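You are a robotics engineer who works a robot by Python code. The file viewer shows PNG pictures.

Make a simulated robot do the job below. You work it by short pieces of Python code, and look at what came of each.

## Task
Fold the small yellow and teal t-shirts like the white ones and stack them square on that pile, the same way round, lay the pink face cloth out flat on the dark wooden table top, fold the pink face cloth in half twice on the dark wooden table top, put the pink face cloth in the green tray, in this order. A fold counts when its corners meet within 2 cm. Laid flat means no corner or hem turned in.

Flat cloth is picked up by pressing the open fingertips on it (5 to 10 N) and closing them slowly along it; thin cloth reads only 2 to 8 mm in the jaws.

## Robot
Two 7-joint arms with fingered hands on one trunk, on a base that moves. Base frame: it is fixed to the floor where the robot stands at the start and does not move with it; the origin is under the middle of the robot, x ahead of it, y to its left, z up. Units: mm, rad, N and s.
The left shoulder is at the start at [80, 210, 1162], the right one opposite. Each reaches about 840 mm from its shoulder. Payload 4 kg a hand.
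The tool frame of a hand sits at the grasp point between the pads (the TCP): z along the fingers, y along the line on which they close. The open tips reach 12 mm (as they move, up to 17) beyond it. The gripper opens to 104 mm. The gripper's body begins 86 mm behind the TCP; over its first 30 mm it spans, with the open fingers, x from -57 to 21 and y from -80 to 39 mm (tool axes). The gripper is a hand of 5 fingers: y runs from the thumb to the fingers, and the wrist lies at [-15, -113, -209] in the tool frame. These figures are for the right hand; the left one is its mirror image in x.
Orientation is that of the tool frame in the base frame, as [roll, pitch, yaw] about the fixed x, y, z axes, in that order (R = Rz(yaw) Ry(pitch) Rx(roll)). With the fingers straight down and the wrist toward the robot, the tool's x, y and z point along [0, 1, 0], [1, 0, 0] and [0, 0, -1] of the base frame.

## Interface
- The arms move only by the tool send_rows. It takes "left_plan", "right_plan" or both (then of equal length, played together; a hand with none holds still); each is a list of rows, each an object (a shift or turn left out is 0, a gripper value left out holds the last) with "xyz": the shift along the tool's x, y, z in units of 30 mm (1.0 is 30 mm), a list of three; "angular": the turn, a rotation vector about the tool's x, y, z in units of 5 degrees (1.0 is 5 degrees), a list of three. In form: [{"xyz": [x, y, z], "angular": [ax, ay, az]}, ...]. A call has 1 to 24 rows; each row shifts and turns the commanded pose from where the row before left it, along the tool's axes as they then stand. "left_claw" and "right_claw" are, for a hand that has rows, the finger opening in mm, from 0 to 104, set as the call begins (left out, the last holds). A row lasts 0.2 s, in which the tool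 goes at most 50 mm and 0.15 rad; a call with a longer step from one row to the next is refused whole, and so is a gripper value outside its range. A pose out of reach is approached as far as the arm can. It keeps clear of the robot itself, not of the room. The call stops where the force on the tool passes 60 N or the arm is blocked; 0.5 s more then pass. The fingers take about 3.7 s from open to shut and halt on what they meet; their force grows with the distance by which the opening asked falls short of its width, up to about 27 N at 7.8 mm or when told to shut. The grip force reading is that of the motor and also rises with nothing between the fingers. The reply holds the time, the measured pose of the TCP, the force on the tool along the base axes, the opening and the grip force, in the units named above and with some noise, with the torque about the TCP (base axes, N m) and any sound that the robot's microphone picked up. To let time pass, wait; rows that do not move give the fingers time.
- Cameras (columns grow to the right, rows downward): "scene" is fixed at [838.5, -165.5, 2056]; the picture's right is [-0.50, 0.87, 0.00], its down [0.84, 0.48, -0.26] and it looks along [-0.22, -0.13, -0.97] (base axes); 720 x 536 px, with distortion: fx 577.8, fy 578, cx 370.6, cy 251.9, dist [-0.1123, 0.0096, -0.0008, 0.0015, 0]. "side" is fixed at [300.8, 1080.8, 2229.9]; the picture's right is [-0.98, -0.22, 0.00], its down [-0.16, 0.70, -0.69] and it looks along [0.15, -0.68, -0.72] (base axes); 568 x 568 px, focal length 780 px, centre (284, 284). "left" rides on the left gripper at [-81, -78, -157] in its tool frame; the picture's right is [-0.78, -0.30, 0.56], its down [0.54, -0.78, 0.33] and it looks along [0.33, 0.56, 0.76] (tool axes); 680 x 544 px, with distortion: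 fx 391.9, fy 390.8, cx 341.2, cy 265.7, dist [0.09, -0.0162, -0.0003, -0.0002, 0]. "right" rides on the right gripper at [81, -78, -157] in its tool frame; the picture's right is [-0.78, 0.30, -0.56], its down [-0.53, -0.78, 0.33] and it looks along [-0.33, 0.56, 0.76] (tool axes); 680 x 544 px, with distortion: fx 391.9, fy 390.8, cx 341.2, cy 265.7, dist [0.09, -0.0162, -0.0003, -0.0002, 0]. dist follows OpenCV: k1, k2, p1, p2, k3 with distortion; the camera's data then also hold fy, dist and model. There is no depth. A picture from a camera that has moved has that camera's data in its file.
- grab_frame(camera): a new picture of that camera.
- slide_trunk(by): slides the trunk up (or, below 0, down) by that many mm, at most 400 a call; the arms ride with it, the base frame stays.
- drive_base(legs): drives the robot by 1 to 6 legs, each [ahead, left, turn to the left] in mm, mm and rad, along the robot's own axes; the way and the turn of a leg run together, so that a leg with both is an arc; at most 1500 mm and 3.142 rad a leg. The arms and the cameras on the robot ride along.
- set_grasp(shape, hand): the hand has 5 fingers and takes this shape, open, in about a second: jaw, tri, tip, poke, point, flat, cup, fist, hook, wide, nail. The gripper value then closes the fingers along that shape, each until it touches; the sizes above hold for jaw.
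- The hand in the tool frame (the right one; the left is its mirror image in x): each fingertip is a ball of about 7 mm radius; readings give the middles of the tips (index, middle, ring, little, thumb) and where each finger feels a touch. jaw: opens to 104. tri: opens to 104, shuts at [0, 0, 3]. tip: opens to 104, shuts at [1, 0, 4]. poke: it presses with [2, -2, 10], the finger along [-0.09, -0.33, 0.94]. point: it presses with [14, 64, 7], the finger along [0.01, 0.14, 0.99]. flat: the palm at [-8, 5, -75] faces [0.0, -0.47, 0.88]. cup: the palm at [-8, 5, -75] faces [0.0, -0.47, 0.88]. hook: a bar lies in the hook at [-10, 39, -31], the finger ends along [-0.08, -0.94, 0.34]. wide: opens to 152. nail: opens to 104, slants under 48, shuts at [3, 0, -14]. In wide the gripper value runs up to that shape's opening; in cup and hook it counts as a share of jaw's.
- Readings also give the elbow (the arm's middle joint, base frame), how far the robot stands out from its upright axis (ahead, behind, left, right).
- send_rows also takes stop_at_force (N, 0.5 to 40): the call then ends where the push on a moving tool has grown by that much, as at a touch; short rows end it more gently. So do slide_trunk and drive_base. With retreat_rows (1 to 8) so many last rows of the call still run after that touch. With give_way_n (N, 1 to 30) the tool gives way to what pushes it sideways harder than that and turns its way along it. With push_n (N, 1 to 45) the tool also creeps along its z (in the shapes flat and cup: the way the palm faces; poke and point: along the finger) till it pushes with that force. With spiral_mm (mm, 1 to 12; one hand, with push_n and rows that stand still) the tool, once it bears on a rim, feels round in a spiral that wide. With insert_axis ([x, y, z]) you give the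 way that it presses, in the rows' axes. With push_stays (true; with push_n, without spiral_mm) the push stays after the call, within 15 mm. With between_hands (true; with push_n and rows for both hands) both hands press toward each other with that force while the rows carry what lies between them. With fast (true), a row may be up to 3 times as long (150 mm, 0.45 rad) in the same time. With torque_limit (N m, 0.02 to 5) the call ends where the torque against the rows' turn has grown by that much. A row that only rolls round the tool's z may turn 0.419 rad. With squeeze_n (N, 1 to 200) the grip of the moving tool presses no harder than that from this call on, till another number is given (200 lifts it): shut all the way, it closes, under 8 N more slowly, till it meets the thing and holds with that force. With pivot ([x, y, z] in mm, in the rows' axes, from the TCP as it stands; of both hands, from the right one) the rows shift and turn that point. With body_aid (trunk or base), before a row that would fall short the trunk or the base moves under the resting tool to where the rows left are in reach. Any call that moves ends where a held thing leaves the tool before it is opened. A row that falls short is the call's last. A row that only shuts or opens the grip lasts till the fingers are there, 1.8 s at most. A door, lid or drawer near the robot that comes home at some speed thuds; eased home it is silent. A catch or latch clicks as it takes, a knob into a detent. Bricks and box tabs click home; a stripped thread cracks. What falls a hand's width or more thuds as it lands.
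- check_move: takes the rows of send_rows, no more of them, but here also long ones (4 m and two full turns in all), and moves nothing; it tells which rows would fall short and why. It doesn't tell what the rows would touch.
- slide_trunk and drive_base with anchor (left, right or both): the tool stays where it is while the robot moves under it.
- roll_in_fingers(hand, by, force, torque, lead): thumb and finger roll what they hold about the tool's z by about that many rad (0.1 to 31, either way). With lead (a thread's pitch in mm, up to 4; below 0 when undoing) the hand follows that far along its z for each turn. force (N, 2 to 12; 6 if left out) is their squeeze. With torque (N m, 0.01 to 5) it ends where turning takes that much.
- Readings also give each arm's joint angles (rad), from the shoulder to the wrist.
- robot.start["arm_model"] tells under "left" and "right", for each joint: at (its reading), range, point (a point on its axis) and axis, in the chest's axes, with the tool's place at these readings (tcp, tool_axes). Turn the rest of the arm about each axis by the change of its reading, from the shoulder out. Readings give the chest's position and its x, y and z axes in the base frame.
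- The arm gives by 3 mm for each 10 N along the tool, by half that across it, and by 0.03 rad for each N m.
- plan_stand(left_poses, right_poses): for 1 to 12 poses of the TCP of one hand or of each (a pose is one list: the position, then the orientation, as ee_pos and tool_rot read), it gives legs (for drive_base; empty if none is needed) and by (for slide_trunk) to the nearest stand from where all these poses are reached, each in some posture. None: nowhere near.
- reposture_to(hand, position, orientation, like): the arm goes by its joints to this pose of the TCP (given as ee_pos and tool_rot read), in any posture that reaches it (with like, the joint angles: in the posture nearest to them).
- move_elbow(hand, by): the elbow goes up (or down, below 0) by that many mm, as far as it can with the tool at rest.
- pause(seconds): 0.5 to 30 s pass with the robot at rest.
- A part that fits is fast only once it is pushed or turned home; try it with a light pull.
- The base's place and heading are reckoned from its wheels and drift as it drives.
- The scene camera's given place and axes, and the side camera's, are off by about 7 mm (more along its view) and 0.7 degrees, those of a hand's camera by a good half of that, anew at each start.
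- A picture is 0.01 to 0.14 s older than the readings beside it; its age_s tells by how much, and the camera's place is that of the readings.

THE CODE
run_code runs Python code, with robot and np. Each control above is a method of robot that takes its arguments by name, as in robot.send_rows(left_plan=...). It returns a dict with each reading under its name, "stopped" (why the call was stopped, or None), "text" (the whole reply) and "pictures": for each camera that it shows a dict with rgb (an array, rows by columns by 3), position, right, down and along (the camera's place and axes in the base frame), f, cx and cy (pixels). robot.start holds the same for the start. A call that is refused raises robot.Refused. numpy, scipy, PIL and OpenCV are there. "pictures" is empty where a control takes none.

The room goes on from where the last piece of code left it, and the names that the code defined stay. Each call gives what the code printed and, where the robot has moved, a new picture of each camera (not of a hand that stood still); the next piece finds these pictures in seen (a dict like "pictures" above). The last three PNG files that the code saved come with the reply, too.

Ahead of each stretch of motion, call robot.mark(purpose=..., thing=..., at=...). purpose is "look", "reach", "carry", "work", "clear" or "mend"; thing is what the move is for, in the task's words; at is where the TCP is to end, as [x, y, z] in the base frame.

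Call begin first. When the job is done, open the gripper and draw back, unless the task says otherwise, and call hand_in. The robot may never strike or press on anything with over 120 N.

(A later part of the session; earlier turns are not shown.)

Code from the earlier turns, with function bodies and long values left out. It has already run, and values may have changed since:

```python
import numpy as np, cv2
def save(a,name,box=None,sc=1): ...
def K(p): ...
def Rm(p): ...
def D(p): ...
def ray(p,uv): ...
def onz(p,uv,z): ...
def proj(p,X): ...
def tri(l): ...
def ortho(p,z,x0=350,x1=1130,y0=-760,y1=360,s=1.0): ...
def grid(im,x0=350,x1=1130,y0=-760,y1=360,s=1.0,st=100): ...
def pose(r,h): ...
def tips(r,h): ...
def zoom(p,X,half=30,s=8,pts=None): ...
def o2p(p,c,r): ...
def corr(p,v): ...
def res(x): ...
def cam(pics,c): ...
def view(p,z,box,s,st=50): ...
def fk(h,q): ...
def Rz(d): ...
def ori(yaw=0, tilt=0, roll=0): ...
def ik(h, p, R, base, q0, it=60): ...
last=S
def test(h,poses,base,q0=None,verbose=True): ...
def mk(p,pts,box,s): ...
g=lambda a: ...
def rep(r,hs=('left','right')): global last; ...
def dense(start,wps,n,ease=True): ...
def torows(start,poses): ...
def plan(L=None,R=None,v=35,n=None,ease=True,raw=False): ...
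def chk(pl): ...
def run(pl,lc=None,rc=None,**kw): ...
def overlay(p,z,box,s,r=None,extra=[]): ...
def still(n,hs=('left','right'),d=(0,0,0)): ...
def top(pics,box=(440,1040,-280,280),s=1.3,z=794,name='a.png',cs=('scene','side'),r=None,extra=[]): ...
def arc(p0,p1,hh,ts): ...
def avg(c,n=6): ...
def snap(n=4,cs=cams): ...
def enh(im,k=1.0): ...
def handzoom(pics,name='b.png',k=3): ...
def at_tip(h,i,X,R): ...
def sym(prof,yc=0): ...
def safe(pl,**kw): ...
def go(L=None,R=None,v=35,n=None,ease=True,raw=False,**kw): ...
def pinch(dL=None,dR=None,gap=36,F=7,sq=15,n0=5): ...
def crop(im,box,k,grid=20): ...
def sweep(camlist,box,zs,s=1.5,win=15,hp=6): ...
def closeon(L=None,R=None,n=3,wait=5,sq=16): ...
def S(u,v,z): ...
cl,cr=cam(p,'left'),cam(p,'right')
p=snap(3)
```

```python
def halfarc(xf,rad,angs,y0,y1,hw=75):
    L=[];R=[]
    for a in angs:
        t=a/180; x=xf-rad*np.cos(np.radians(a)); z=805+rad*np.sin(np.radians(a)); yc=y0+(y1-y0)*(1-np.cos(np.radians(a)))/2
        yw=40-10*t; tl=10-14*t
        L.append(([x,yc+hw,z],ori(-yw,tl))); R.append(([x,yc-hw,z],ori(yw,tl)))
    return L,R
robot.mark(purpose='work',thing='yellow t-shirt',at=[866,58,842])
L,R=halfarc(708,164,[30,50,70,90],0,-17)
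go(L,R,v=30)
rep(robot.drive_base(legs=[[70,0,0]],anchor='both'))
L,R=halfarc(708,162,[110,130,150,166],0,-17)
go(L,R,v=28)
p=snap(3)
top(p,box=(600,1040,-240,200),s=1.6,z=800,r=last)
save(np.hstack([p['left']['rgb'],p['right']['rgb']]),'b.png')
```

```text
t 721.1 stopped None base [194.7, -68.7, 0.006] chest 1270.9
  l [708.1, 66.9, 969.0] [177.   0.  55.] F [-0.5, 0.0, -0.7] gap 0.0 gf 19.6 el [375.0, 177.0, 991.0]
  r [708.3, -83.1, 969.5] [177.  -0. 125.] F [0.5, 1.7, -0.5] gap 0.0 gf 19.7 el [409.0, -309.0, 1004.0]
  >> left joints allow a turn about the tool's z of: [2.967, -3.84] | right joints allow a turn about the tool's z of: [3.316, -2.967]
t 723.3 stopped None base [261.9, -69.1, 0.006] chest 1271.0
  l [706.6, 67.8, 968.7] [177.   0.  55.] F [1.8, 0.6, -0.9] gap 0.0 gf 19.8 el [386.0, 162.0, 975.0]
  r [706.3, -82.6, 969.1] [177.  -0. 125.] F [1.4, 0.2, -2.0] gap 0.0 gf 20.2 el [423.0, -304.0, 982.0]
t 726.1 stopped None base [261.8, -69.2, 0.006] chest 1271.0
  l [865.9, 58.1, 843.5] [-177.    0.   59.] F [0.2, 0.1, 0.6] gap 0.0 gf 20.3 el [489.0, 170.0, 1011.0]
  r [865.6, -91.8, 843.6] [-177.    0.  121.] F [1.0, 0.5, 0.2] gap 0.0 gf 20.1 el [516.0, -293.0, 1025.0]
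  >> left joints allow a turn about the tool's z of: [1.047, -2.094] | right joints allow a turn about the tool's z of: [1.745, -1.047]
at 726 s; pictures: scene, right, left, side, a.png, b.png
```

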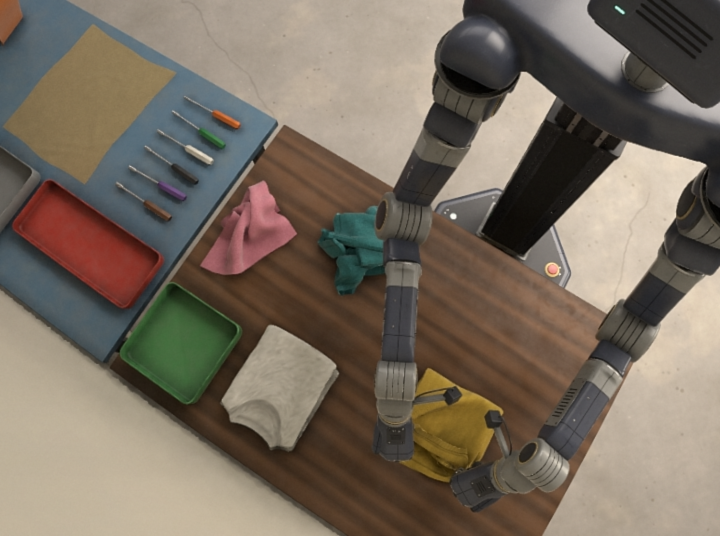

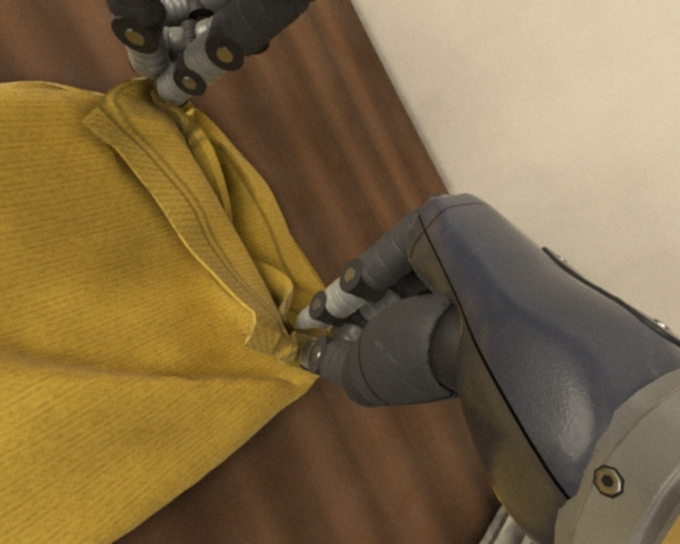

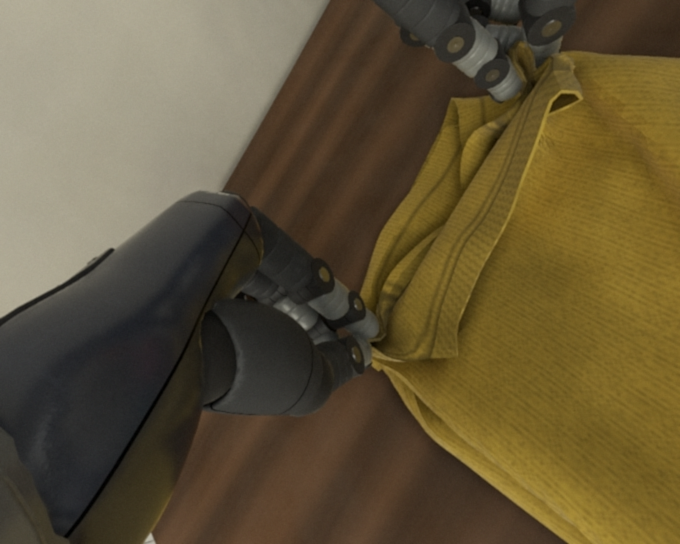

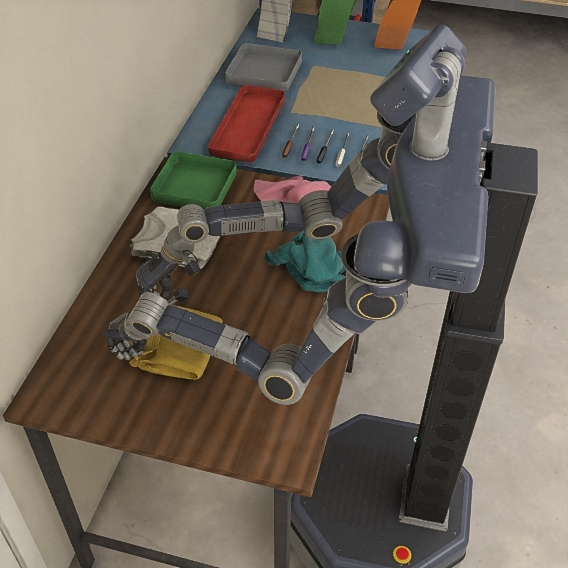

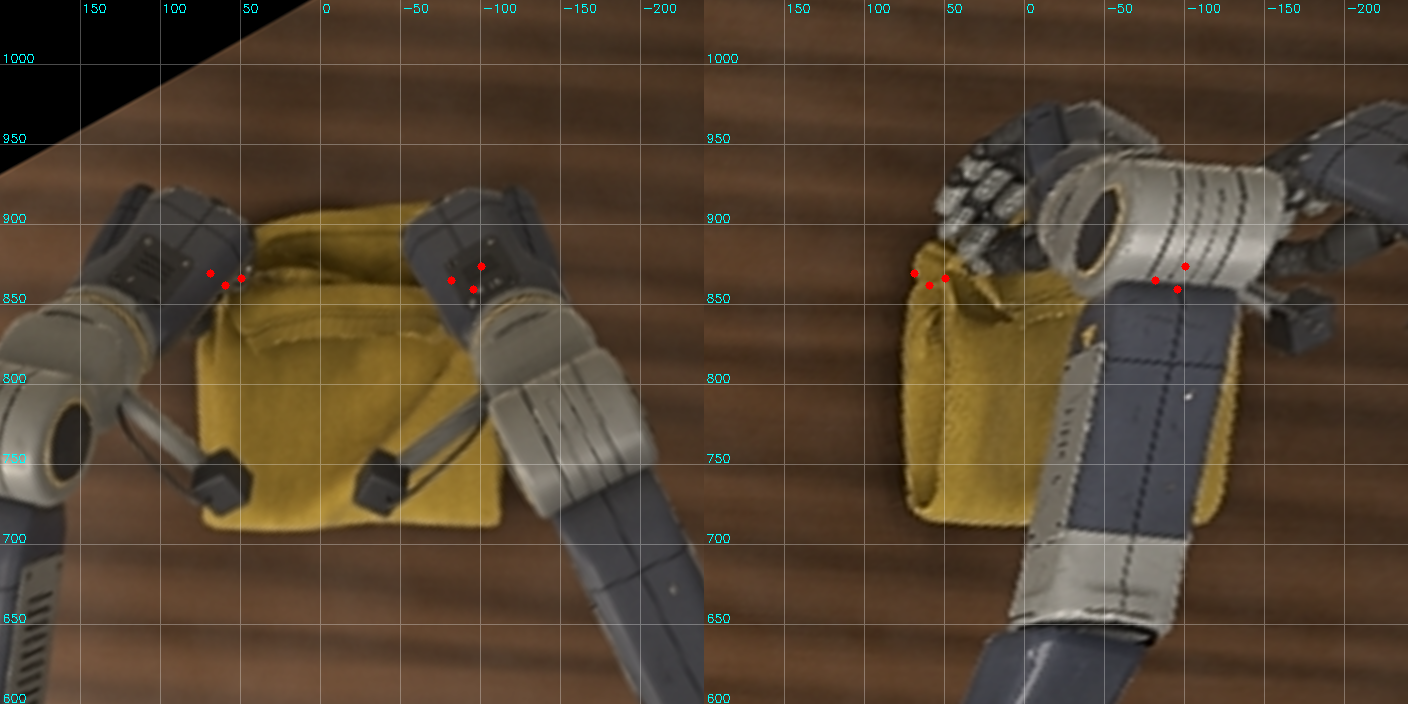

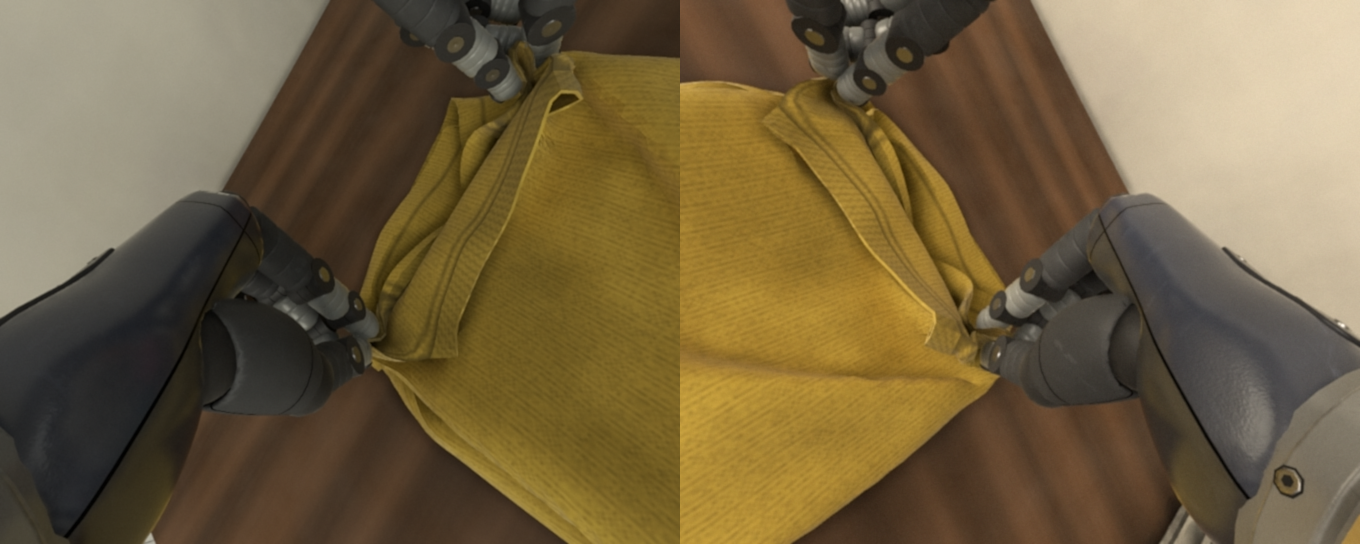

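```python
robot.mark(purpose='work',thing='yellow t-shirt',at=[882,57,821])
go(L=[([881,57,821],ori(-30,-9))],R=[([884,-93,821],ori(30,-9))],v=12)
robot.mark(purpose='clear',thing='yellow t-shirt',at=[900,100,880])
pl=plan(L=[([898,57,821],ori(-30,-9))],R=[([901,-93,821],ori(30,-9))],n=6,ease=False)
for k in pl: pl[k]+=[{'xyz':[0,0,0]}]*2
run(pl,lc=38,rc=38)
p=snap(3)
save(np.hstack([p['left']['rgb'],p['right']['rgb']]),'b.png')
```

```text
t 727.4 stopped None base [261.8, -69.2, 0.006] chest 1271.0
  l [881.2, 57.1, 821.7] [-171.   -0.   60.] F [-0.5, 0.3, 0.4] gap 0.0 gf 20.3 el [521.0, 164.0, 1031.0]
  r [884.2, -92.8, 821.7] [-171.   -0.  120.] F [1.4, 0.8, 0.4] gap 0.0 gf 20.2 el [548.0, -277.0, 1051.0]
  >> left joints allow a turn about the tool's z of: [0.698, -1.571] | right joints allow a turn about the tool's z of: [1.222, -0.698]
t 729.5 stopped None base [261.8, -69.2, 0.006] chest 1270.9
  l [897.9, 56.9, 820.7] [-171.    0.   60.] F [-0.7, 0.5, -0.6] gap 38.4 gf 0.2 el [537.0, 161.0, 1044.0]
  r [901.4, -92.6, 820.2] [-171.   -0.  120.] F [1.0, 0.3, 0.6] gap 39.0 gf 0.0 el [562.0, -269.0, 1065.0]
  >> left_mean force: [-0.8, 0.0, -0.59] | right_mean force: [1.3, 0.35, 0.25] | left joints allow a turn about the tool's z of: [0.524, -1.571] | right joints allow a turn about the tool's z of: [1.047, -0.524]
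at 730 s; pictures: scene, right, left, side, b.png
```

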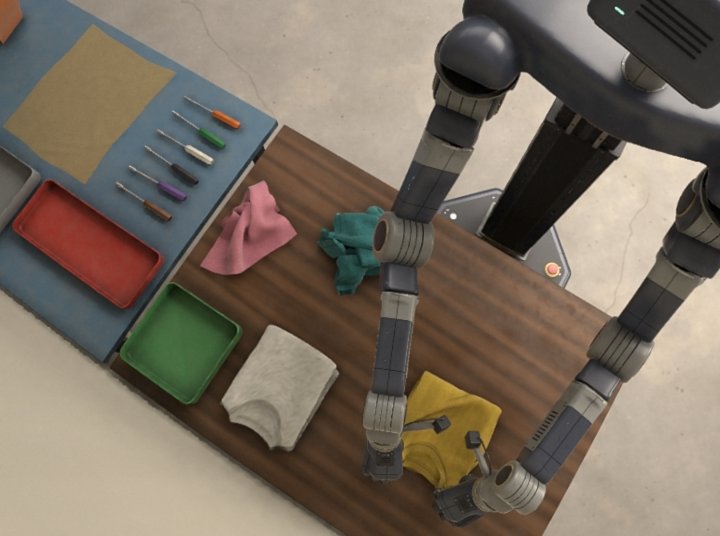

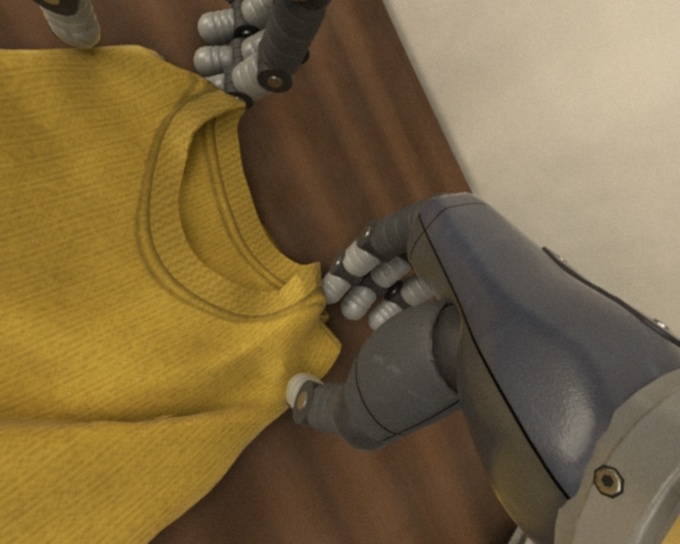

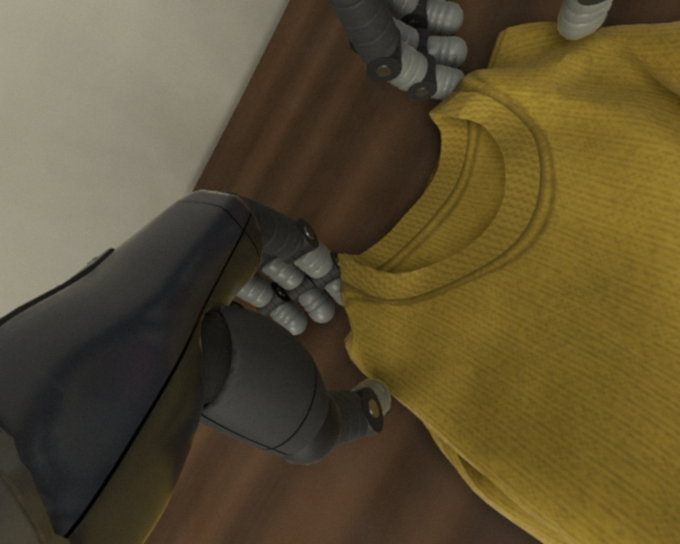

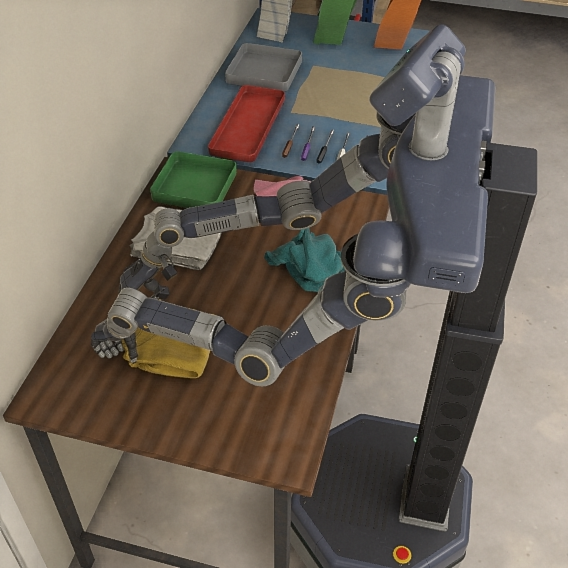

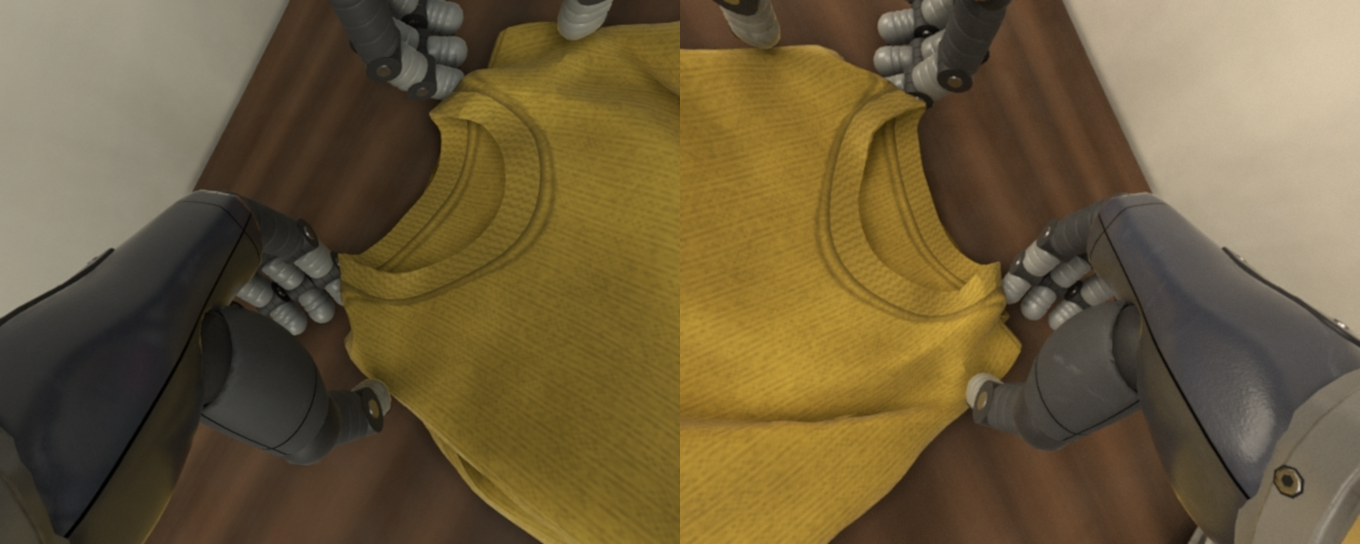

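```python
go(L=[([908,74,822],ori(-32,-8)),([905,90,845],ori(-42,0)),([880,105,885],ori(-60,12))],R=[([911,-110,822],ori(32,-8)),([908,-126,845],ori(42,0)),([882,-141,885],ori(60,12))],v=22,lc=52,rc=52)
p=snap(4)
top(p,box=(660,1000,-200,160),s=2,z=806,r=last)
top(p,box=(660,1000,-200,160),s=2,z=806,r=last,cs=('left','right'),name='c.png')
save(np.hstack([p['left']['rgb'],p['right']['rgb']]),'b.png')
```

```text
t 731.2 stopped None base [261.8, -69.2, 0.006] chest 1270.5
  l [879.1, 105.1, 886.1] [168.   0.  30.] F [1.1, -0.6, -0.2] gap 51.0 gf 0.0 el [516.0, 202.0, 1034.0]
  r [882.5, -140.8, 886.3] [168.   0. 150.] F [-0.2, 1.1, 0.3] gap 51.3 gf 0.0 el [520.0, -329.0, 1032.0]
  >> left joints allow a turn about the tool's z of: [0.698, -3.142] | right joints allow a turn about the tool's z of: [2.967, -0.873]
at 731 s; pictures: scene, right, left, side, a.png, c.png, b.png
```

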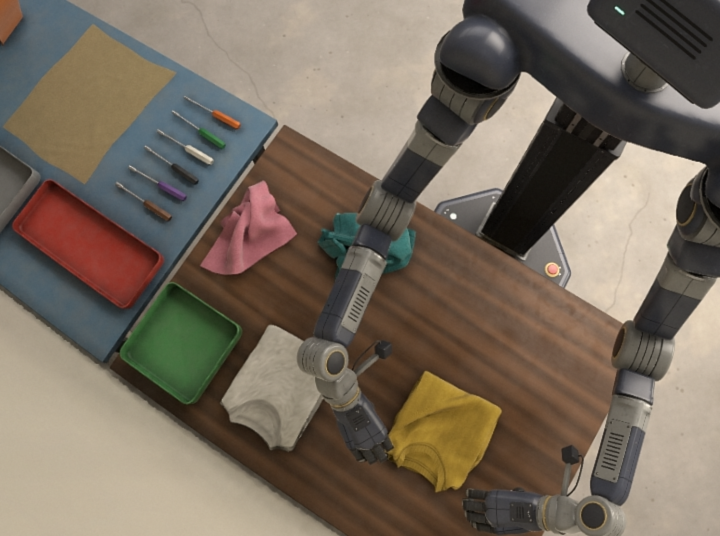

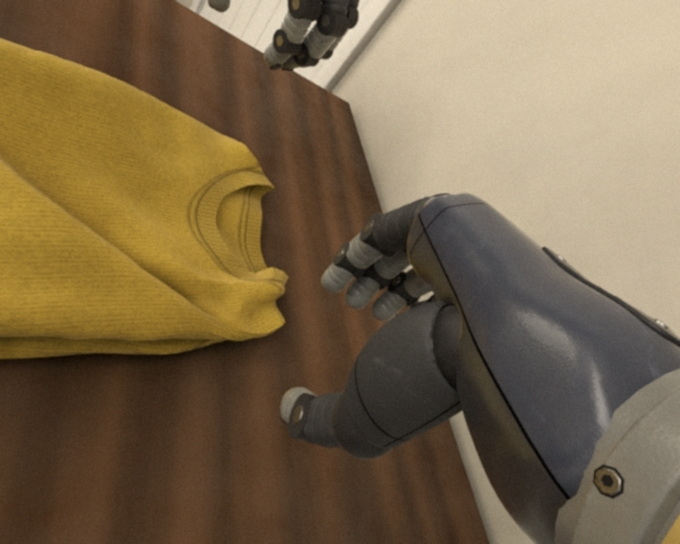

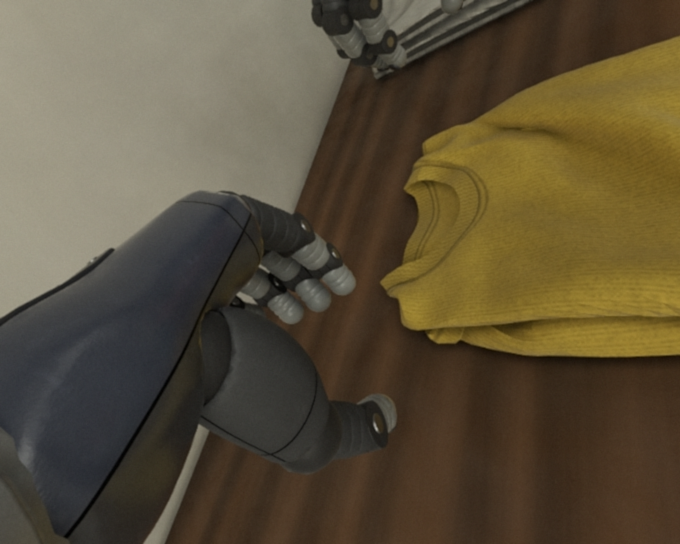

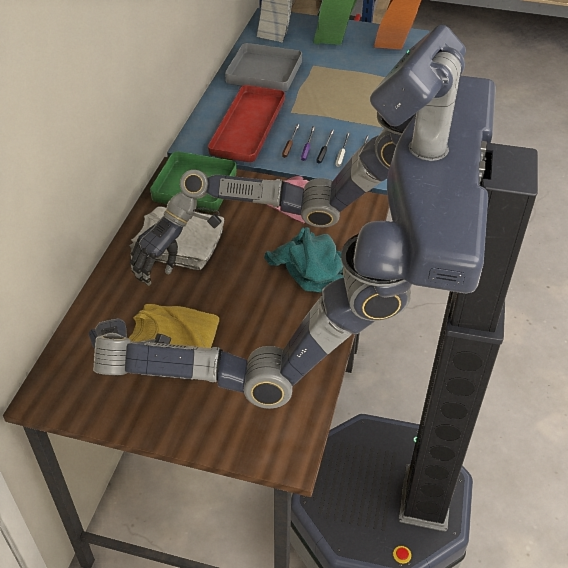

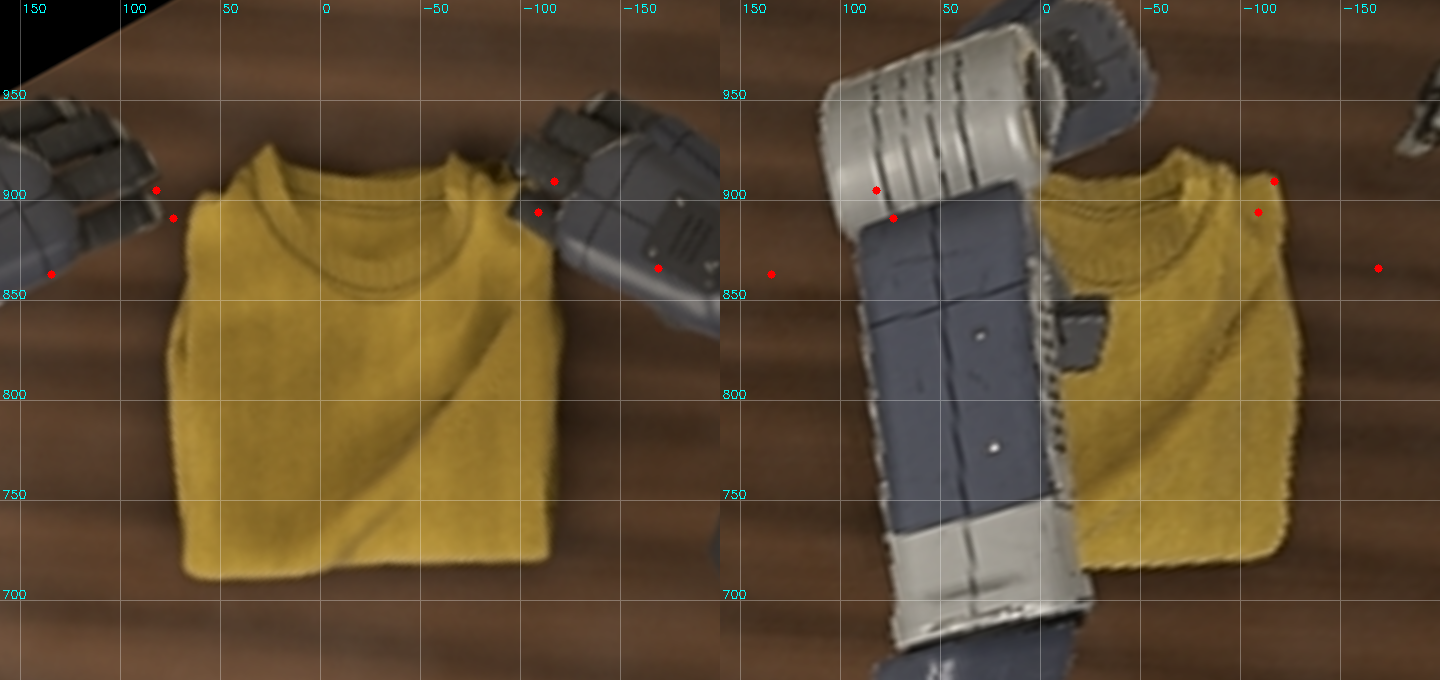

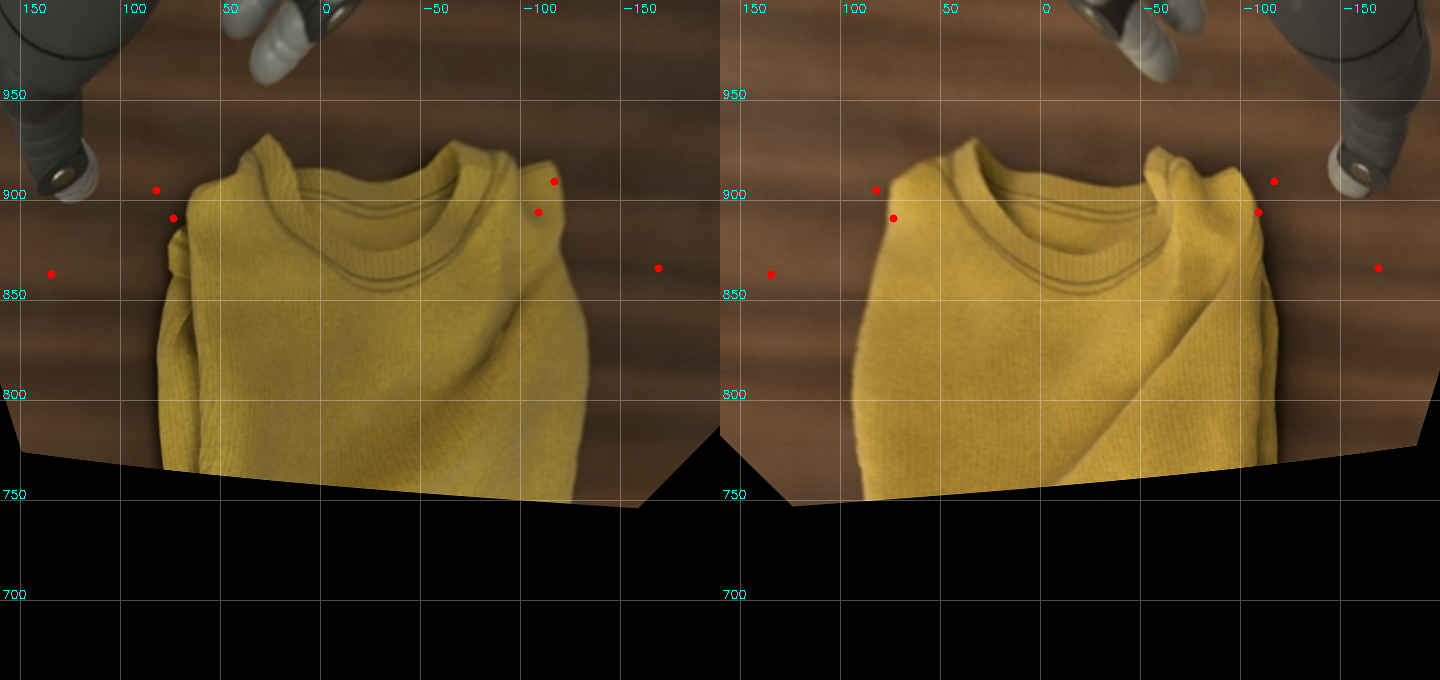

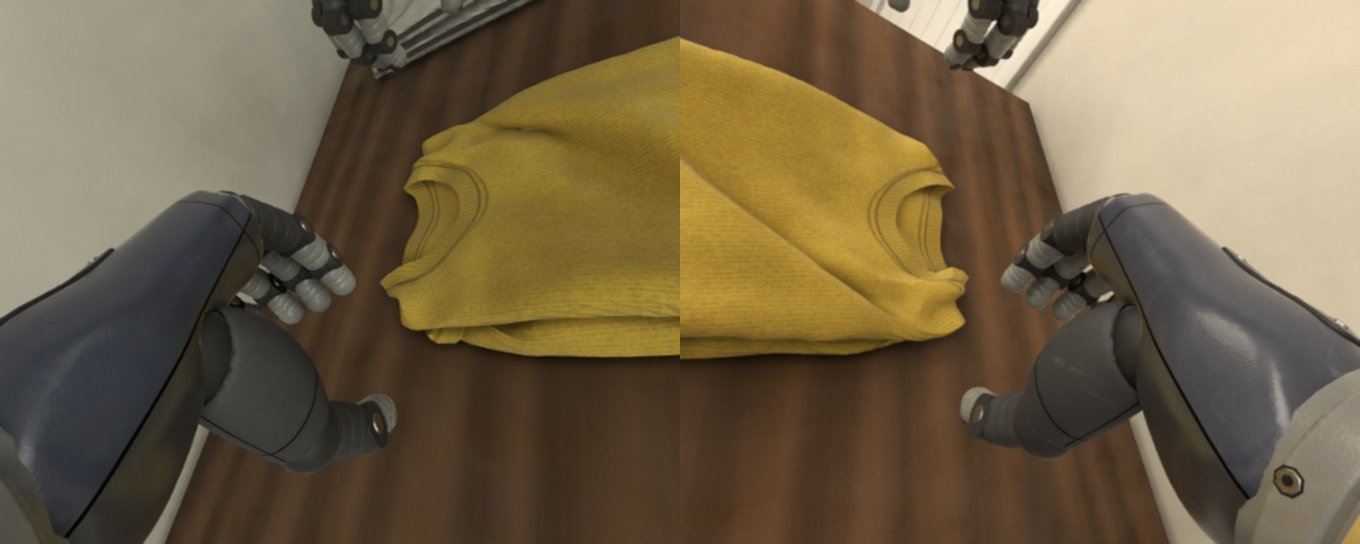

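```python
robot.mark(purpose='reach',thing='yellow t-shirt',at=[860,63,812])
go(L=[([862,70,845],ori(-68,14)),([860,63,812],ori(-68,14))],R=[([869,-110,845],ori(72,14)),([867,-103,812],ori(72,14))],v=20,lc=42,rc=42)
p=snap(3)
save(np.hstack([p['left']['rgb'],p['right']['rgb']]),'b.png')
print(tips(last,'left').round(0),tips(last,'right').round(0))
```

```text
t 733.0 stopped None base [261.8, -69.2, 0.006] chest 1270.5
  l [859.6, 63.0, 811.7] [166.   0.  22.] F [0.3, -0.1, 0.5] gap 42.0 gf 0.1 el [514.0, 186.0, 1029.0]
  r [866.6, -103.9, 811.0] [166.  -0. 162.] F [-1.2, 0.6, -0.3] gap 42.9 gf 0.0 el [536.0, -306.0, 1041.0]
  >> left joints allow a turn about the tool's z of: [0.349, -3.142] | right joints allow a turn about the tool's z of: [2.793, -0.349]
[[864.  35. 814.]
 [881.  41. 814.]
 [895.  49. 819.]
 [910.  54. 830.]
 [850.  88. 802.]] [[ 870.  -76.  814.]
 [ 885.  -80.  814.]
 [ 901.  -86.  818.]
 [ 914.  -91.  829.]
 [ 858. -130.  802.]]
at 733 s; pictures: scene, right, left, side, b.png
```

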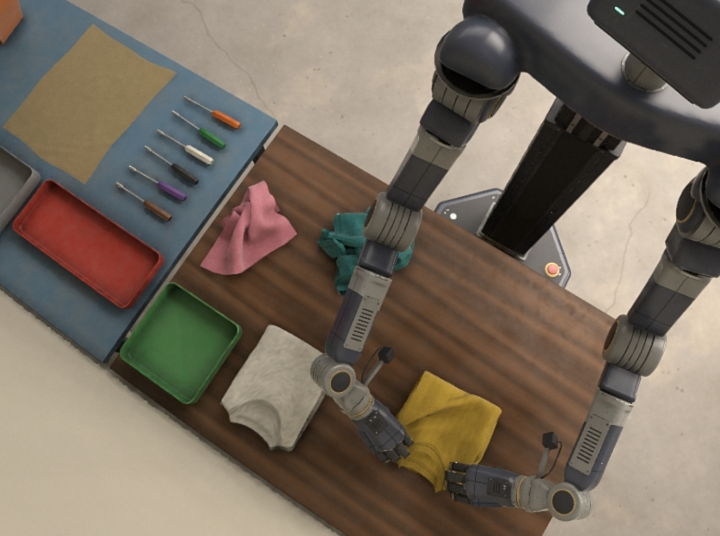

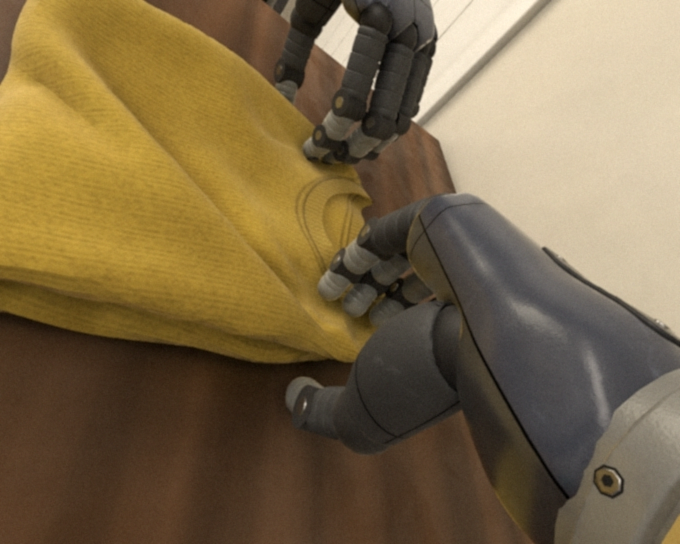

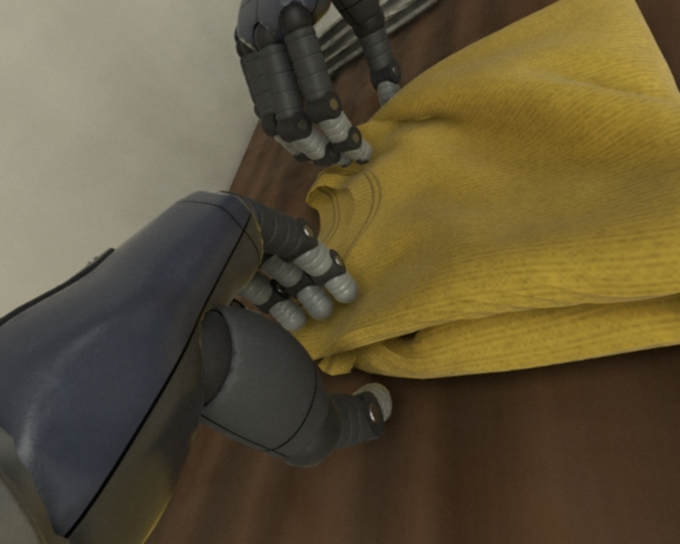

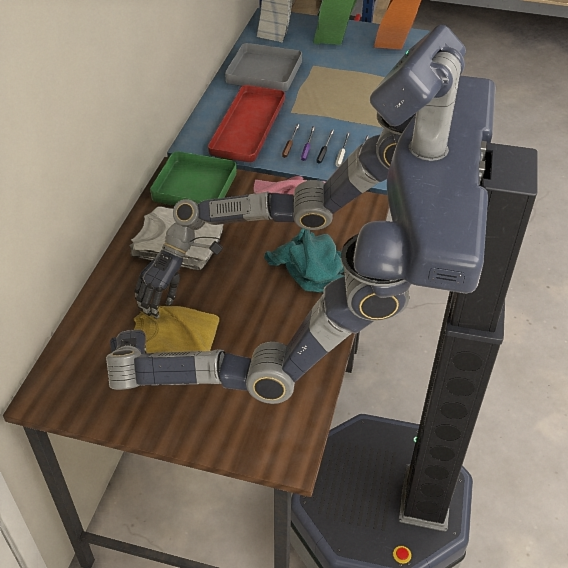

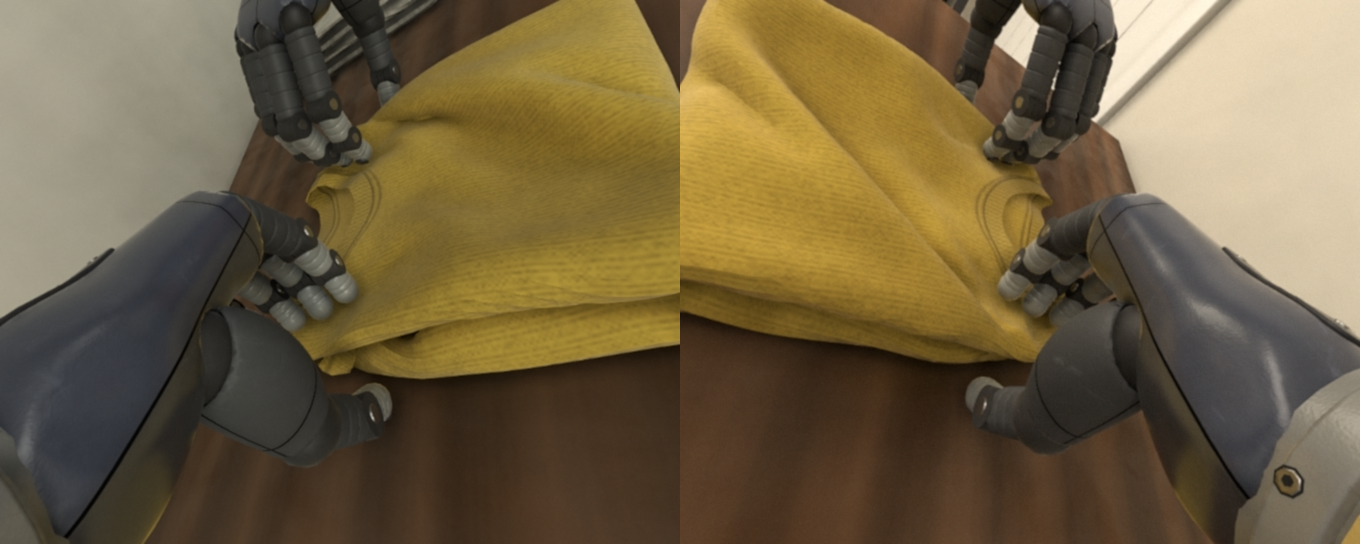

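```python
r=pinch(dL=11,dR=12,gap=42,F=7,sq=22,n0=4)
print(tips(last,'left').round(0),tips(last,'right').round(0))
p=snap(3)
save(np.hstack([p['left']['rgb'],p['right']['rgb']]),'b.png')
```

```text
t 734.0 stopped None base [261.8, -69.2, 0.006] chest 1270.7
  l [860.4, 62.2, 808.9] [166.  -0.  22.] F [-0.7, 1.5, 7.1] gap 42.6 gf 0.0 el [517.0, 185.0, 1031.0]
  r [867.6, -102.7, 809.0] [166.   0. 162.] F [-1.3, -2.6, 8.7] gap 42.6 gf 0.0 el [539.0, -303.0, 1043.0]
  >> left_mean force: [0.33, 0.92, 3.66] | left_touch: [-, -, -, -, [-3.8, -33.4, 12.7]] | right_mean force: [-0.54, -0.87, 4.67] | right_touch: [-, -, -, -, [3.7, -32.8, 12.4]] | left joints allow a turn about the tool's z of: [0.349, -3.142] | right joints allow a turn about the tool's z of: [2.793, -0.349]
t 736.7 stopped None base [261.8, -69.2, 0.006] chest 1270.5
  l [865.7, 49.9, 808.1] [166.  -0.  22.] F [-0.6, 1.0, 5.5] gap 0.0 gf 22.0 el [521.0, 180.0, 1034.0]
  r [871.7, -89.7, 807.0] [166.   0. 162.] F [0.6, -1.0, 6.0] gap 0.0 gf 22.0 el [545.0, -296.0, 1048.0]
  >> left_mean force: [-0.29, 1.52, 6.33] | right_mean force: [0.21, -0.72, 6.24] | left joints allow a turn about the tool's z of: [0.349, -3.142] | right joints allow a turn about the tool's z of: [2.618, -0.175]
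left tips y [6.1, 5.1, 1.2, 2.3, -11.9]
right tips y [4.8, 5.8, 0.6, 2.4, -10.5]
[[863.  41. 805.]
 [877.  48. 805.]
 [892.  59. 809.]
 [905.  67. 820.]
 [862.  59. 801.]] [[ 867.  -82.  803.]
 [ 885.  -88.  806.]
 [ 899.  -98.  806.]
 [ 911. -103.  819.]
 [ 869.  -98.  800.]]
at 737 s; pictures: scene, right, left, side, b.png
```

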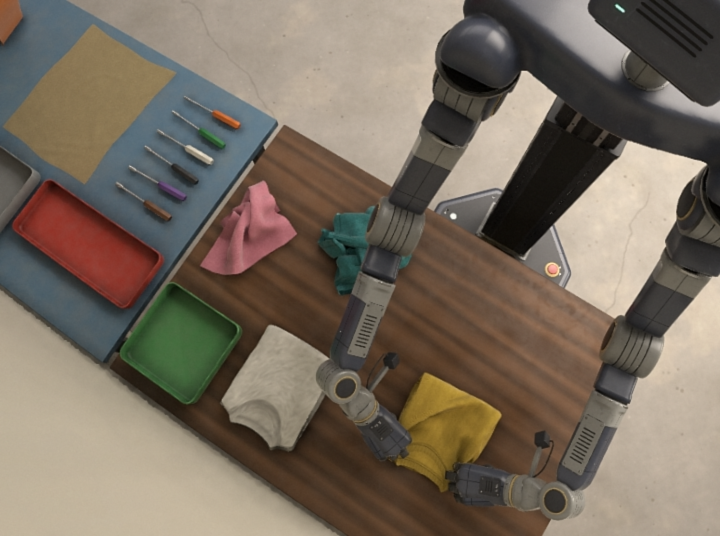

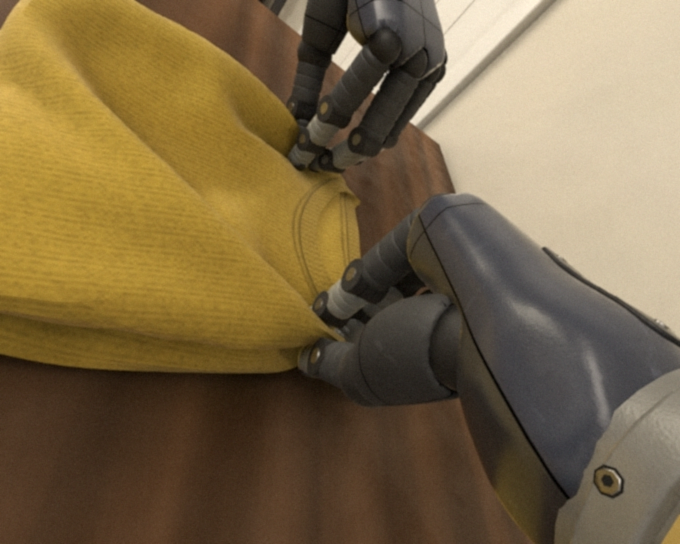

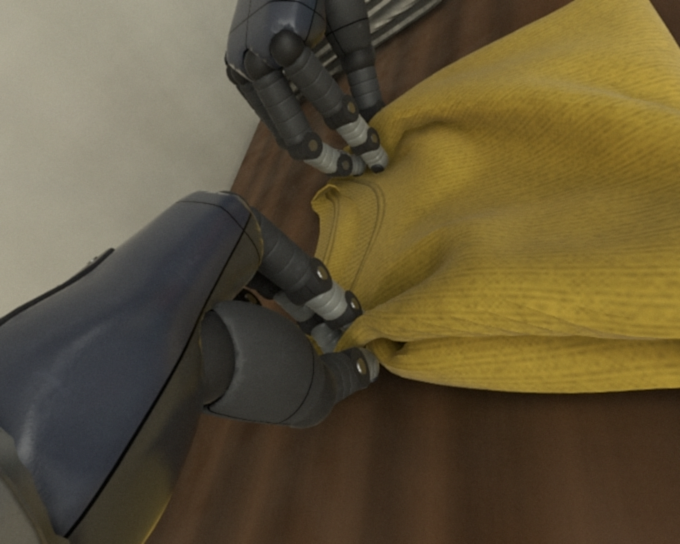

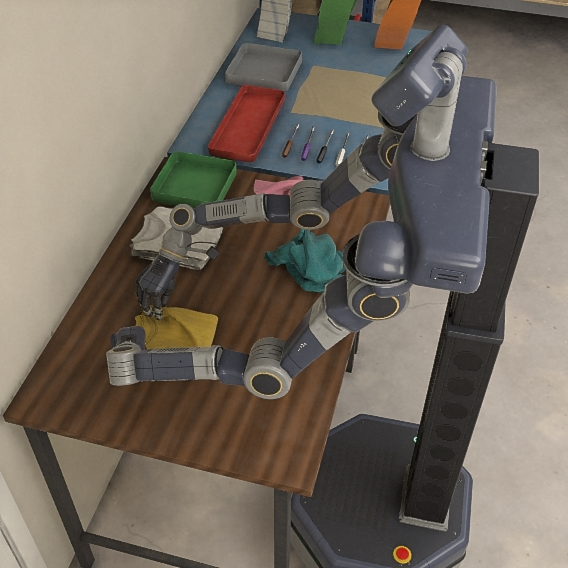

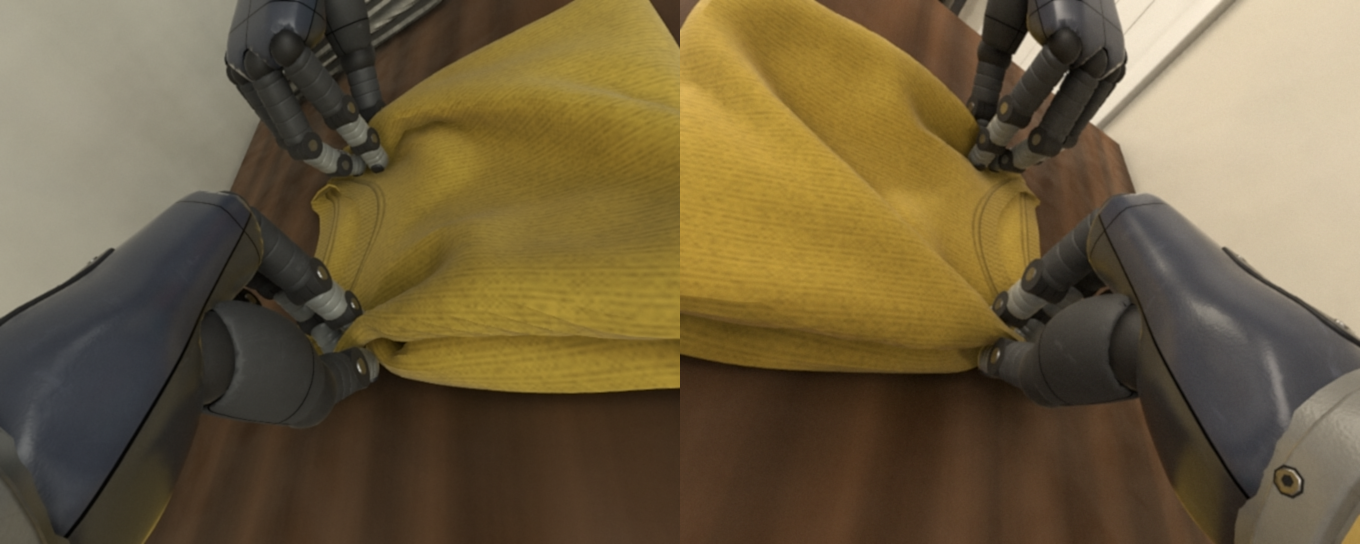

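```python
robot.mark(purpose='carry',thing='yellow t-shirt',at=[852,51,875])
go(L=[([863,51,835],ori(-68,14)),([850,51,878],ori(-66,16))],R=[([869,-91,835],ori(72,14)),([855,-91,878],ori(70,16))],v=18)
print([t[1] for t in last['left_fingertips']],[t[1] for t in last['right_fingertips']])
p=snap(3)
save(np.hstack([p['left']['rgb'],p['right']['rgb']]),'b.png')
save(np.hstack([crop(p['scene']['rgb'],(350,340,530,520),4),crop(p['side']['rgb'],(80,240,260,420),4)]),'a.png')
```

```text
t 738.5 stopped None base [261.8, -69.2, 0.006] chest 1270.5
  l [849.3, 51.1, 873.5] [164.   0.  24.] F [0.4, -0.2, -1.3] gap 0.0 gf 21.5 el [496.0, 184.0, 1017.0]
  r [854.1, -91.1, 873.5] [164.  -0. 160.] F [0.4, 0.6, -0.6] gap 0.0 gf 22.3 el [516.0, -312.0, 1026.0]
  >> left joints allow a turn about the tool's z of: [0.873, -3.665] | right joints allow a turn about the tool's z of: [3.142, -0.698]
[6.1, 4.4, 1.0, 2.3, -10.6] [4.6, 4.8, 0.6, 2.4, -10.6]
at 739 s; pictures: scene, right, left, side, b.png, a.png
```

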